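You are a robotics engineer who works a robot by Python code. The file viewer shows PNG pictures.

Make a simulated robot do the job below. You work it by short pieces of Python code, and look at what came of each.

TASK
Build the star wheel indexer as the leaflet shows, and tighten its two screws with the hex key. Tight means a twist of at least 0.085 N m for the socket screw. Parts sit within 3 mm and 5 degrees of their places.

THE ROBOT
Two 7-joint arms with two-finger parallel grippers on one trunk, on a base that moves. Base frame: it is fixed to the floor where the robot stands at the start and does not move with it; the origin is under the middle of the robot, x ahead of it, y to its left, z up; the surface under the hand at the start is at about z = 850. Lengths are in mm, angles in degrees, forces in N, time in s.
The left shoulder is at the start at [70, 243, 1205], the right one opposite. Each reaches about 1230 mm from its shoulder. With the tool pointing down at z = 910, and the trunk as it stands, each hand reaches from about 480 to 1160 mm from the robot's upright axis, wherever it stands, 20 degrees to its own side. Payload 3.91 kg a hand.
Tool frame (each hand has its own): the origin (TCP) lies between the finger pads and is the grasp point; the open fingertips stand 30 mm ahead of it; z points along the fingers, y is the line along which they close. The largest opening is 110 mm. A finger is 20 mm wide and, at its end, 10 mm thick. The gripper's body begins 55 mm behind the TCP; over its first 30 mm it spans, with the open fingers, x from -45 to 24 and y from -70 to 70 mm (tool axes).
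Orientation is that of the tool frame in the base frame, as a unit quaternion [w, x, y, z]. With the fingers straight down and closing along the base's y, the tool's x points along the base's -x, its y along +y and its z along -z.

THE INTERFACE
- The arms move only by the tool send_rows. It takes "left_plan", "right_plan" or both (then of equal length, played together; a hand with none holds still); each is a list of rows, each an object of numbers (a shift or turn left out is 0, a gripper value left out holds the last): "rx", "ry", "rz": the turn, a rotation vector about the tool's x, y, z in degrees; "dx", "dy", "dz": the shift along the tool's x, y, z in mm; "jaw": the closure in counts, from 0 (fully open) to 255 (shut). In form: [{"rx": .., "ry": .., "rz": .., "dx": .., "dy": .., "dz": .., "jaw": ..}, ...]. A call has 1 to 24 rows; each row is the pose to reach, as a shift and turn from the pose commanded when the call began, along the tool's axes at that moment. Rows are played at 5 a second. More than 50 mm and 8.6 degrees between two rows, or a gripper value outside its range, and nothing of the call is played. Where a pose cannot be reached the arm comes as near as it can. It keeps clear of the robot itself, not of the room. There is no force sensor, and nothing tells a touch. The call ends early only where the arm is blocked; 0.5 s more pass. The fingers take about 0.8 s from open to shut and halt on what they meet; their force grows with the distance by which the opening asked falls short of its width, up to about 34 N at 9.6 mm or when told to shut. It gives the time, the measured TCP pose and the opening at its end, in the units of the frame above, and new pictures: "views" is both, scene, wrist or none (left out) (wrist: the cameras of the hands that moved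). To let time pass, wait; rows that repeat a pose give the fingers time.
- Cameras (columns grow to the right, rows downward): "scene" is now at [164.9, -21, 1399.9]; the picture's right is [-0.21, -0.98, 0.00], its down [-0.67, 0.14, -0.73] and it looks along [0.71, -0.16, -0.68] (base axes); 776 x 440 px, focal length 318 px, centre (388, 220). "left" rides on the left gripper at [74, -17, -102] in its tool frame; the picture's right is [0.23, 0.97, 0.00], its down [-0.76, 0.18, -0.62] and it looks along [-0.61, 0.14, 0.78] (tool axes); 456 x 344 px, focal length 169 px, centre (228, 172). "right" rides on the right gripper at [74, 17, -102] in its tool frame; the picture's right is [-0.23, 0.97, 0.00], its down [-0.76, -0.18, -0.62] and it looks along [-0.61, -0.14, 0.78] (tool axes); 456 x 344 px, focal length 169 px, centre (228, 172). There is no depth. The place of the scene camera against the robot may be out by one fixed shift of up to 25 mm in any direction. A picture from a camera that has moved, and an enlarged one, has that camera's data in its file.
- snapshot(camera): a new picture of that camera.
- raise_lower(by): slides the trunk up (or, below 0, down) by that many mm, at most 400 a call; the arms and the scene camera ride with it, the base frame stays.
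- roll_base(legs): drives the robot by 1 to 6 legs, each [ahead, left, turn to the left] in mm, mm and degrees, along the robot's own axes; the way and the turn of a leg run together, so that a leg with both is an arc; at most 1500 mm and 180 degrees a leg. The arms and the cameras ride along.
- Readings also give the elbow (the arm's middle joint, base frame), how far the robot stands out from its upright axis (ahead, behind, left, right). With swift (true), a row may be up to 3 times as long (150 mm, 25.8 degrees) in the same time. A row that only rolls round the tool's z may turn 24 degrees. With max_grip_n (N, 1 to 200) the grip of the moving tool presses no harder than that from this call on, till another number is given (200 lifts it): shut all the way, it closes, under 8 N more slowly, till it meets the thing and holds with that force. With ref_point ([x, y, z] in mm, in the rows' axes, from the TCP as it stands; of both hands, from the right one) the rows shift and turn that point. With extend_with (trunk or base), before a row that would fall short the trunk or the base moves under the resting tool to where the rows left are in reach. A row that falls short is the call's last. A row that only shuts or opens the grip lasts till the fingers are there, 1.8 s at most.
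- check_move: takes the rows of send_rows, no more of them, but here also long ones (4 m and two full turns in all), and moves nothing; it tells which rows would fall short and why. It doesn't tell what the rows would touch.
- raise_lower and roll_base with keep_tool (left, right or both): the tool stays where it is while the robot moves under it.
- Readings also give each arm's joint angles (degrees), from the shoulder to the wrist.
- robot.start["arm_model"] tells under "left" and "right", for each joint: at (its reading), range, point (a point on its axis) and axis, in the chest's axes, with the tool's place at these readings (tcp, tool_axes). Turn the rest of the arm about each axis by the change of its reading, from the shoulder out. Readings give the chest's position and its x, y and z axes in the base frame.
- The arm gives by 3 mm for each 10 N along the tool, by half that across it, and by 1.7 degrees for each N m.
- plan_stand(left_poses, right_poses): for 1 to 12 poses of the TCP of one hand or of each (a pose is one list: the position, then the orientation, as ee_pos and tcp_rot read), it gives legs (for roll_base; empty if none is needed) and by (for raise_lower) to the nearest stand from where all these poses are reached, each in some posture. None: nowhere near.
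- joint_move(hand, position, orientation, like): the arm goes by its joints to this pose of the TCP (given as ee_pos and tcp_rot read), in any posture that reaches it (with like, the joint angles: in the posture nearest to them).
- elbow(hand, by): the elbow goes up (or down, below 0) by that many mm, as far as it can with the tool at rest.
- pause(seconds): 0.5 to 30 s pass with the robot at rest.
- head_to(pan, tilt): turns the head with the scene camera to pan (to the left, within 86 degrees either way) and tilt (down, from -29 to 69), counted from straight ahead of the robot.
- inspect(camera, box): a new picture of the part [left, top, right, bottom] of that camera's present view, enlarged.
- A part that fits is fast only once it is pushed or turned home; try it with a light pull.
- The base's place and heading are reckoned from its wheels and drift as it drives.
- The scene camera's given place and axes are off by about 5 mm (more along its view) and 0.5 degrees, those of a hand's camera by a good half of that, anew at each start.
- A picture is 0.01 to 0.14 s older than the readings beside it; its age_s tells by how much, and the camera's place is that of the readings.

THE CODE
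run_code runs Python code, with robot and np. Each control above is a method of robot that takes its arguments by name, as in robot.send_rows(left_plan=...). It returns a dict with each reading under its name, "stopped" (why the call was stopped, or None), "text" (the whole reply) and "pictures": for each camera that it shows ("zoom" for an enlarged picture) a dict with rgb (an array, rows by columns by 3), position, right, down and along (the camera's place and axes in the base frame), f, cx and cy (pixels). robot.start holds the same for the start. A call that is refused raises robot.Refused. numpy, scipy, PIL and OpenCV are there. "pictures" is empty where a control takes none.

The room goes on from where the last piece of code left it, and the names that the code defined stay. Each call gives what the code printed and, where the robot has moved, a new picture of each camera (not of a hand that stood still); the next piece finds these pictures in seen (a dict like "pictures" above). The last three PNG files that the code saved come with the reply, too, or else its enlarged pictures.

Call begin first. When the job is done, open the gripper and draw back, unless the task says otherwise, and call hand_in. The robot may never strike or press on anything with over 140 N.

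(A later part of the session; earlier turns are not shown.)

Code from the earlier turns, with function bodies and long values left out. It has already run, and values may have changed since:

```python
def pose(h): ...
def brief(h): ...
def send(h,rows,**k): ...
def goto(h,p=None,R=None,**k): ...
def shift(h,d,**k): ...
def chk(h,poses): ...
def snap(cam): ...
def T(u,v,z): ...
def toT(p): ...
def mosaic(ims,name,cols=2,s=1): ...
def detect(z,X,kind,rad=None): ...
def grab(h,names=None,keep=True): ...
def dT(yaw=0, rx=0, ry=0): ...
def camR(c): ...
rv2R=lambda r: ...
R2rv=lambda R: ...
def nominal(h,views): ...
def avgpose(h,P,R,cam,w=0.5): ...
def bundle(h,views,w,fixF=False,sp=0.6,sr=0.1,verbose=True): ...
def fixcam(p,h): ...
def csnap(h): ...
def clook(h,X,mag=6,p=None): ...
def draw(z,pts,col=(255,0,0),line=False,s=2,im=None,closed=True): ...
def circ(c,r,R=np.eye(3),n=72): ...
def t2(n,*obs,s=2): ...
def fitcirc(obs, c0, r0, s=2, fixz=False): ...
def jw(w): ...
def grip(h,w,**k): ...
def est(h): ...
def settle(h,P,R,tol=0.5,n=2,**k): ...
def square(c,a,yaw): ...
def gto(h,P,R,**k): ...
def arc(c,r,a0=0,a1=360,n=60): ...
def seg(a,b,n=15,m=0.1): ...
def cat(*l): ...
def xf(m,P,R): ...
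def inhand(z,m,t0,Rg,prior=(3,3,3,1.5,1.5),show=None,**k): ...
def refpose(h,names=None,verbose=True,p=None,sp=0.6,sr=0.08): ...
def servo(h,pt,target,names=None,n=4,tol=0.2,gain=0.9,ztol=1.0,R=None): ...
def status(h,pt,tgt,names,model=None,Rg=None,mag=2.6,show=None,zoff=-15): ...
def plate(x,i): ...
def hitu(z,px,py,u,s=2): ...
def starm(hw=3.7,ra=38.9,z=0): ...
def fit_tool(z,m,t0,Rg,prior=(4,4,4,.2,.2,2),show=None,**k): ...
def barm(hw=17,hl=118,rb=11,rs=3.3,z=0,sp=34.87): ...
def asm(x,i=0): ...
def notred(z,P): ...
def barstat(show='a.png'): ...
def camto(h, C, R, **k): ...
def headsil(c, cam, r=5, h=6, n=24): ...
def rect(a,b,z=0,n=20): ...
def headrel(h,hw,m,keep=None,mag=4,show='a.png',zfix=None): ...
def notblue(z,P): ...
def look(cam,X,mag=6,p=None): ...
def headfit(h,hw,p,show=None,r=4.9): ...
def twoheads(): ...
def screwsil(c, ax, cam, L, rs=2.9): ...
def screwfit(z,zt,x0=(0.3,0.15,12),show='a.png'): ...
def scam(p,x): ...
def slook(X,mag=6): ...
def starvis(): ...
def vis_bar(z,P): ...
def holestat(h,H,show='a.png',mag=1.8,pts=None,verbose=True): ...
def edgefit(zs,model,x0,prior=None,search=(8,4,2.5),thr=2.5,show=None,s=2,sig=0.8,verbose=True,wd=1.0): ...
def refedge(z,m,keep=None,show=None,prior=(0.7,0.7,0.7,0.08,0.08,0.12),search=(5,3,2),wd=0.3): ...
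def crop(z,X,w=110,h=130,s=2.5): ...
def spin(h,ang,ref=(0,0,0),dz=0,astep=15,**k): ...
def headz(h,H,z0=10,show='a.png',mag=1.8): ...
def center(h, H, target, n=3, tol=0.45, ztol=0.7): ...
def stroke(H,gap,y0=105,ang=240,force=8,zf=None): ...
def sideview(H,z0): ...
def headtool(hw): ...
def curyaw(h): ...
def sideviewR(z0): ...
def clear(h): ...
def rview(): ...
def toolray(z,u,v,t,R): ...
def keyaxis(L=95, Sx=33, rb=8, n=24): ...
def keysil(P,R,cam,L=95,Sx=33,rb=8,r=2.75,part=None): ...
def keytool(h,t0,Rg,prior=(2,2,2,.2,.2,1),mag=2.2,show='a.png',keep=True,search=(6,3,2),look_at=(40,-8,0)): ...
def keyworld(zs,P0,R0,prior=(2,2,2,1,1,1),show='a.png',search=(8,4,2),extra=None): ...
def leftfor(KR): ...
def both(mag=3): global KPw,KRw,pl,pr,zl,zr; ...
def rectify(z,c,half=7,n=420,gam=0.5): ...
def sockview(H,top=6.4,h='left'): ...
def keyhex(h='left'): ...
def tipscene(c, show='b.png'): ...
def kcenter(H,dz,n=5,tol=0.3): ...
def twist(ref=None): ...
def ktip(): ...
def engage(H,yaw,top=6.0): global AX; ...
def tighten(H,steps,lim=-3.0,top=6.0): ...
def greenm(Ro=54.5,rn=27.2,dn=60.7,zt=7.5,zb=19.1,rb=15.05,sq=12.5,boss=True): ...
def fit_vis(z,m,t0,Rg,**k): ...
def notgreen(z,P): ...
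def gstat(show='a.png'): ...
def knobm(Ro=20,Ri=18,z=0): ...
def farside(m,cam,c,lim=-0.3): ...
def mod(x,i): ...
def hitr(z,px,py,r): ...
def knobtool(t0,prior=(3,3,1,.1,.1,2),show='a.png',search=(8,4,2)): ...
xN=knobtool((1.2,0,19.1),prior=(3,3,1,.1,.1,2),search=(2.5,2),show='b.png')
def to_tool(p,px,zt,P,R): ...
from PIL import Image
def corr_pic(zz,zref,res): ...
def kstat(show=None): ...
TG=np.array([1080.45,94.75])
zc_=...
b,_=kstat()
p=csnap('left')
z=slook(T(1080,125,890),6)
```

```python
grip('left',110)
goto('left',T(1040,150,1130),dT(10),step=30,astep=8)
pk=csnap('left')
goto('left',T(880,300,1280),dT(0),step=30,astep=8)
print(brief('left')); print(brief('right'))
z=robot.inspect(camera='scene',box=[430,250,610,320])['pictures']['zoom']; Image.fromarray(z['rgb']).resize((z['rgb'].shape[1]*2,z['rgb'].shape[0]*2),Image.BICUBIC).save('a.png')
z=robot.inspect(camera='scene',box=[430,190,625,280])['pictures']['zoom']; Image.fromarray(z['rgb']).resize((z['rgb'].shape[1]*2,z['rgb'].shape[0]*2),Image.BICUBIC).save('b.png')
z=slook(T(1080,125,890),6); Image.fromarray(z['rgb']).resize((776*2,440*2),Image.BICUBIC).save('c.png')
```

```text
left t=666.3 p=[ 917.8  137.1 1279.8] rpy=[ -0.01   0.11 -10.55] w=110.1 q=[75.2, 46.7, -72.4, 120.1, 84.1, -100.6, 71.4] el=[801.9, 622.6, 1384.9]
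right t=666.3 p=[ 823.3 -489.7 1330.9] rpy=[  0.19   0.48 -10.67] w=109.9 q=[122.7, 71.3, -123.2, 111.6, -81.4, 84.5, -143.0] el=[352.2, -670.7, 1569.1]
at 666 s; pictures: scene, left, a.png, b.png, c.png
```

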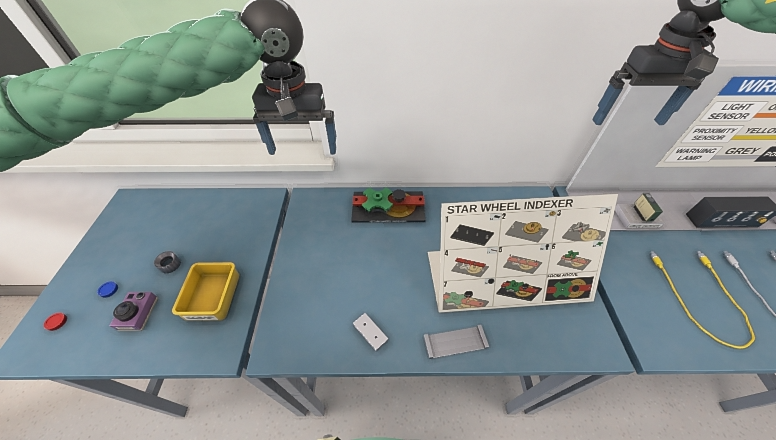

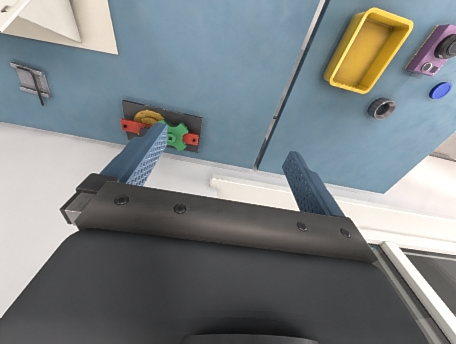

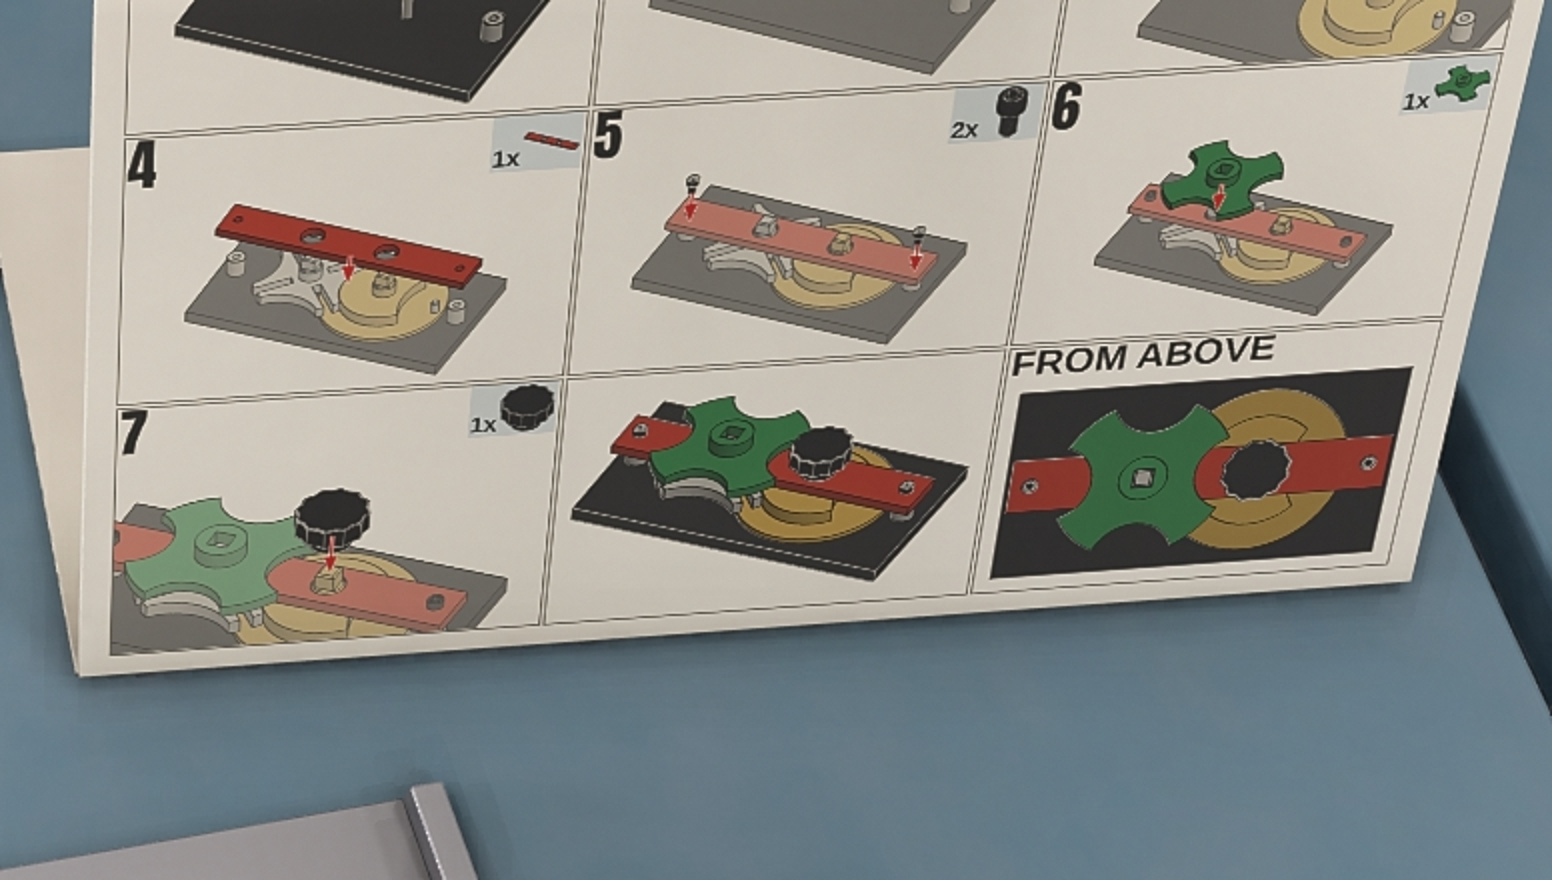

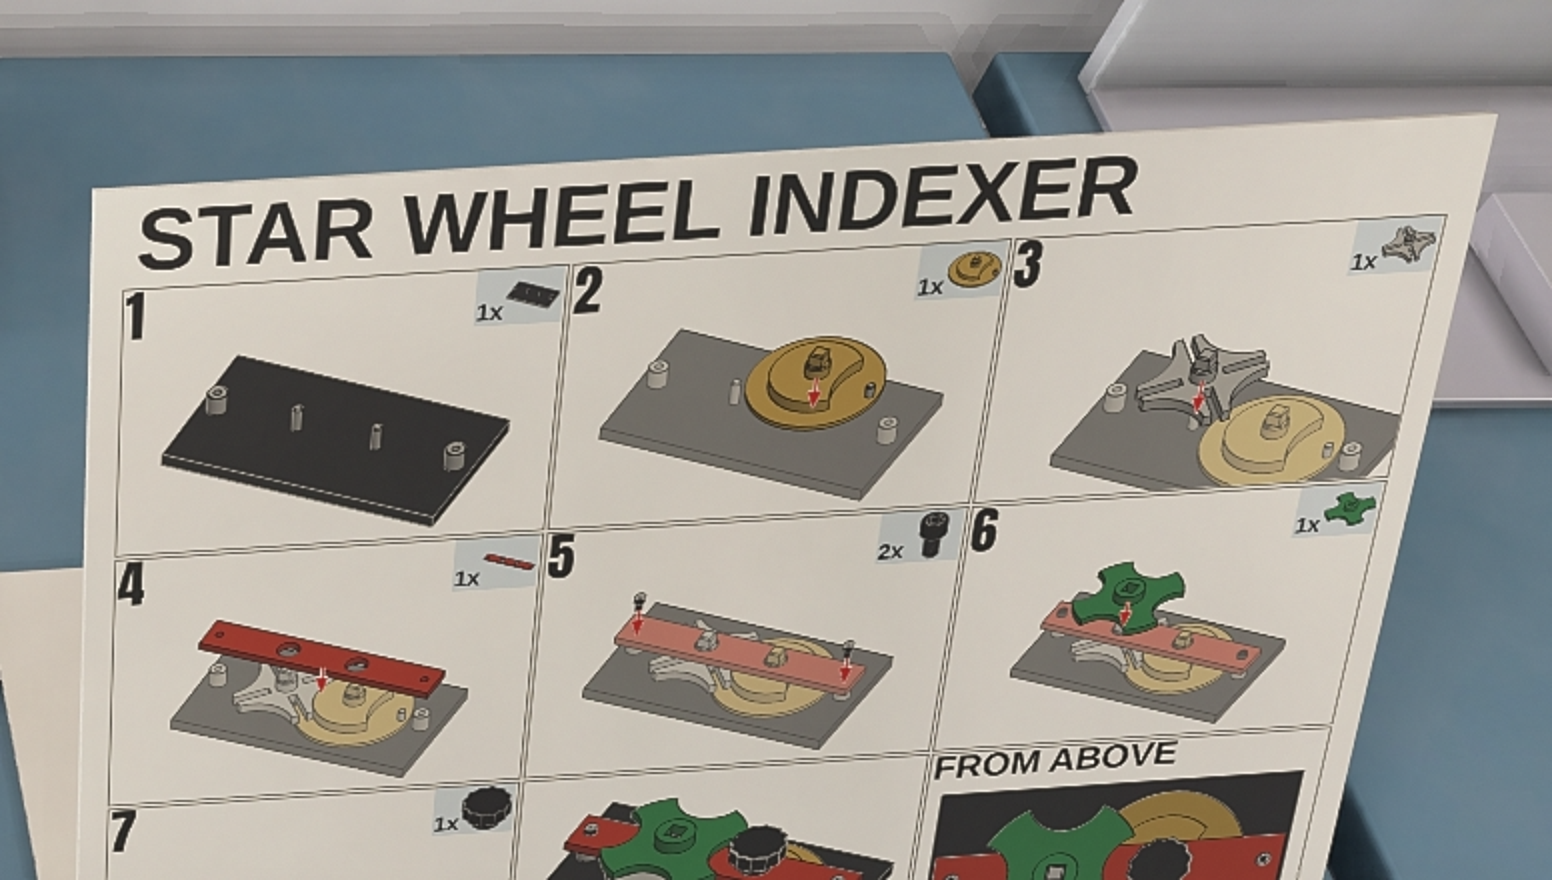

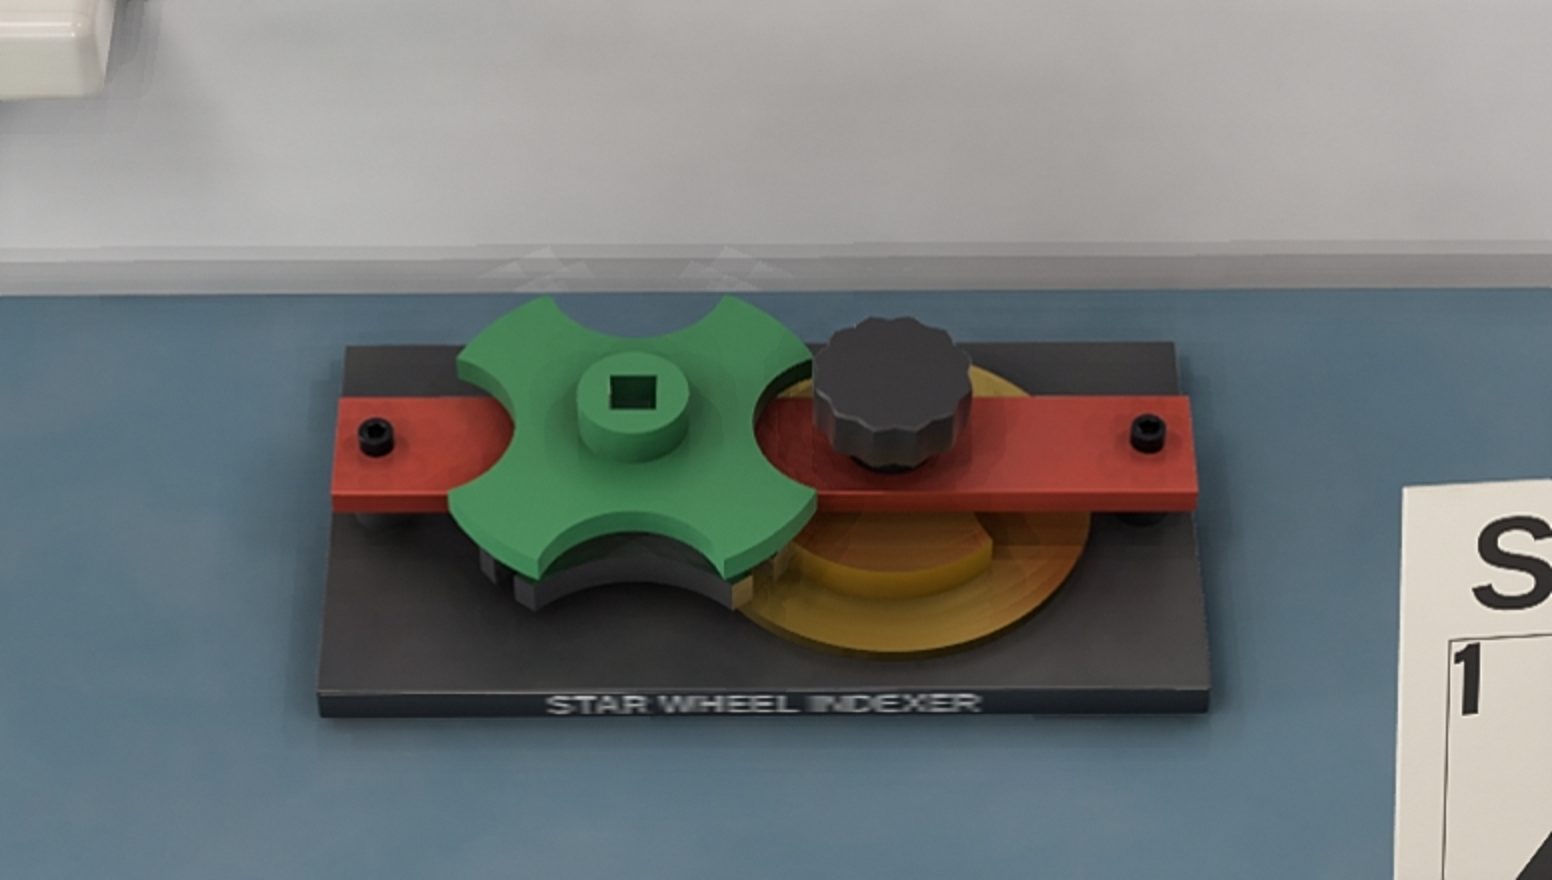

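Request:
hand_in()

```text
Handed in.
```

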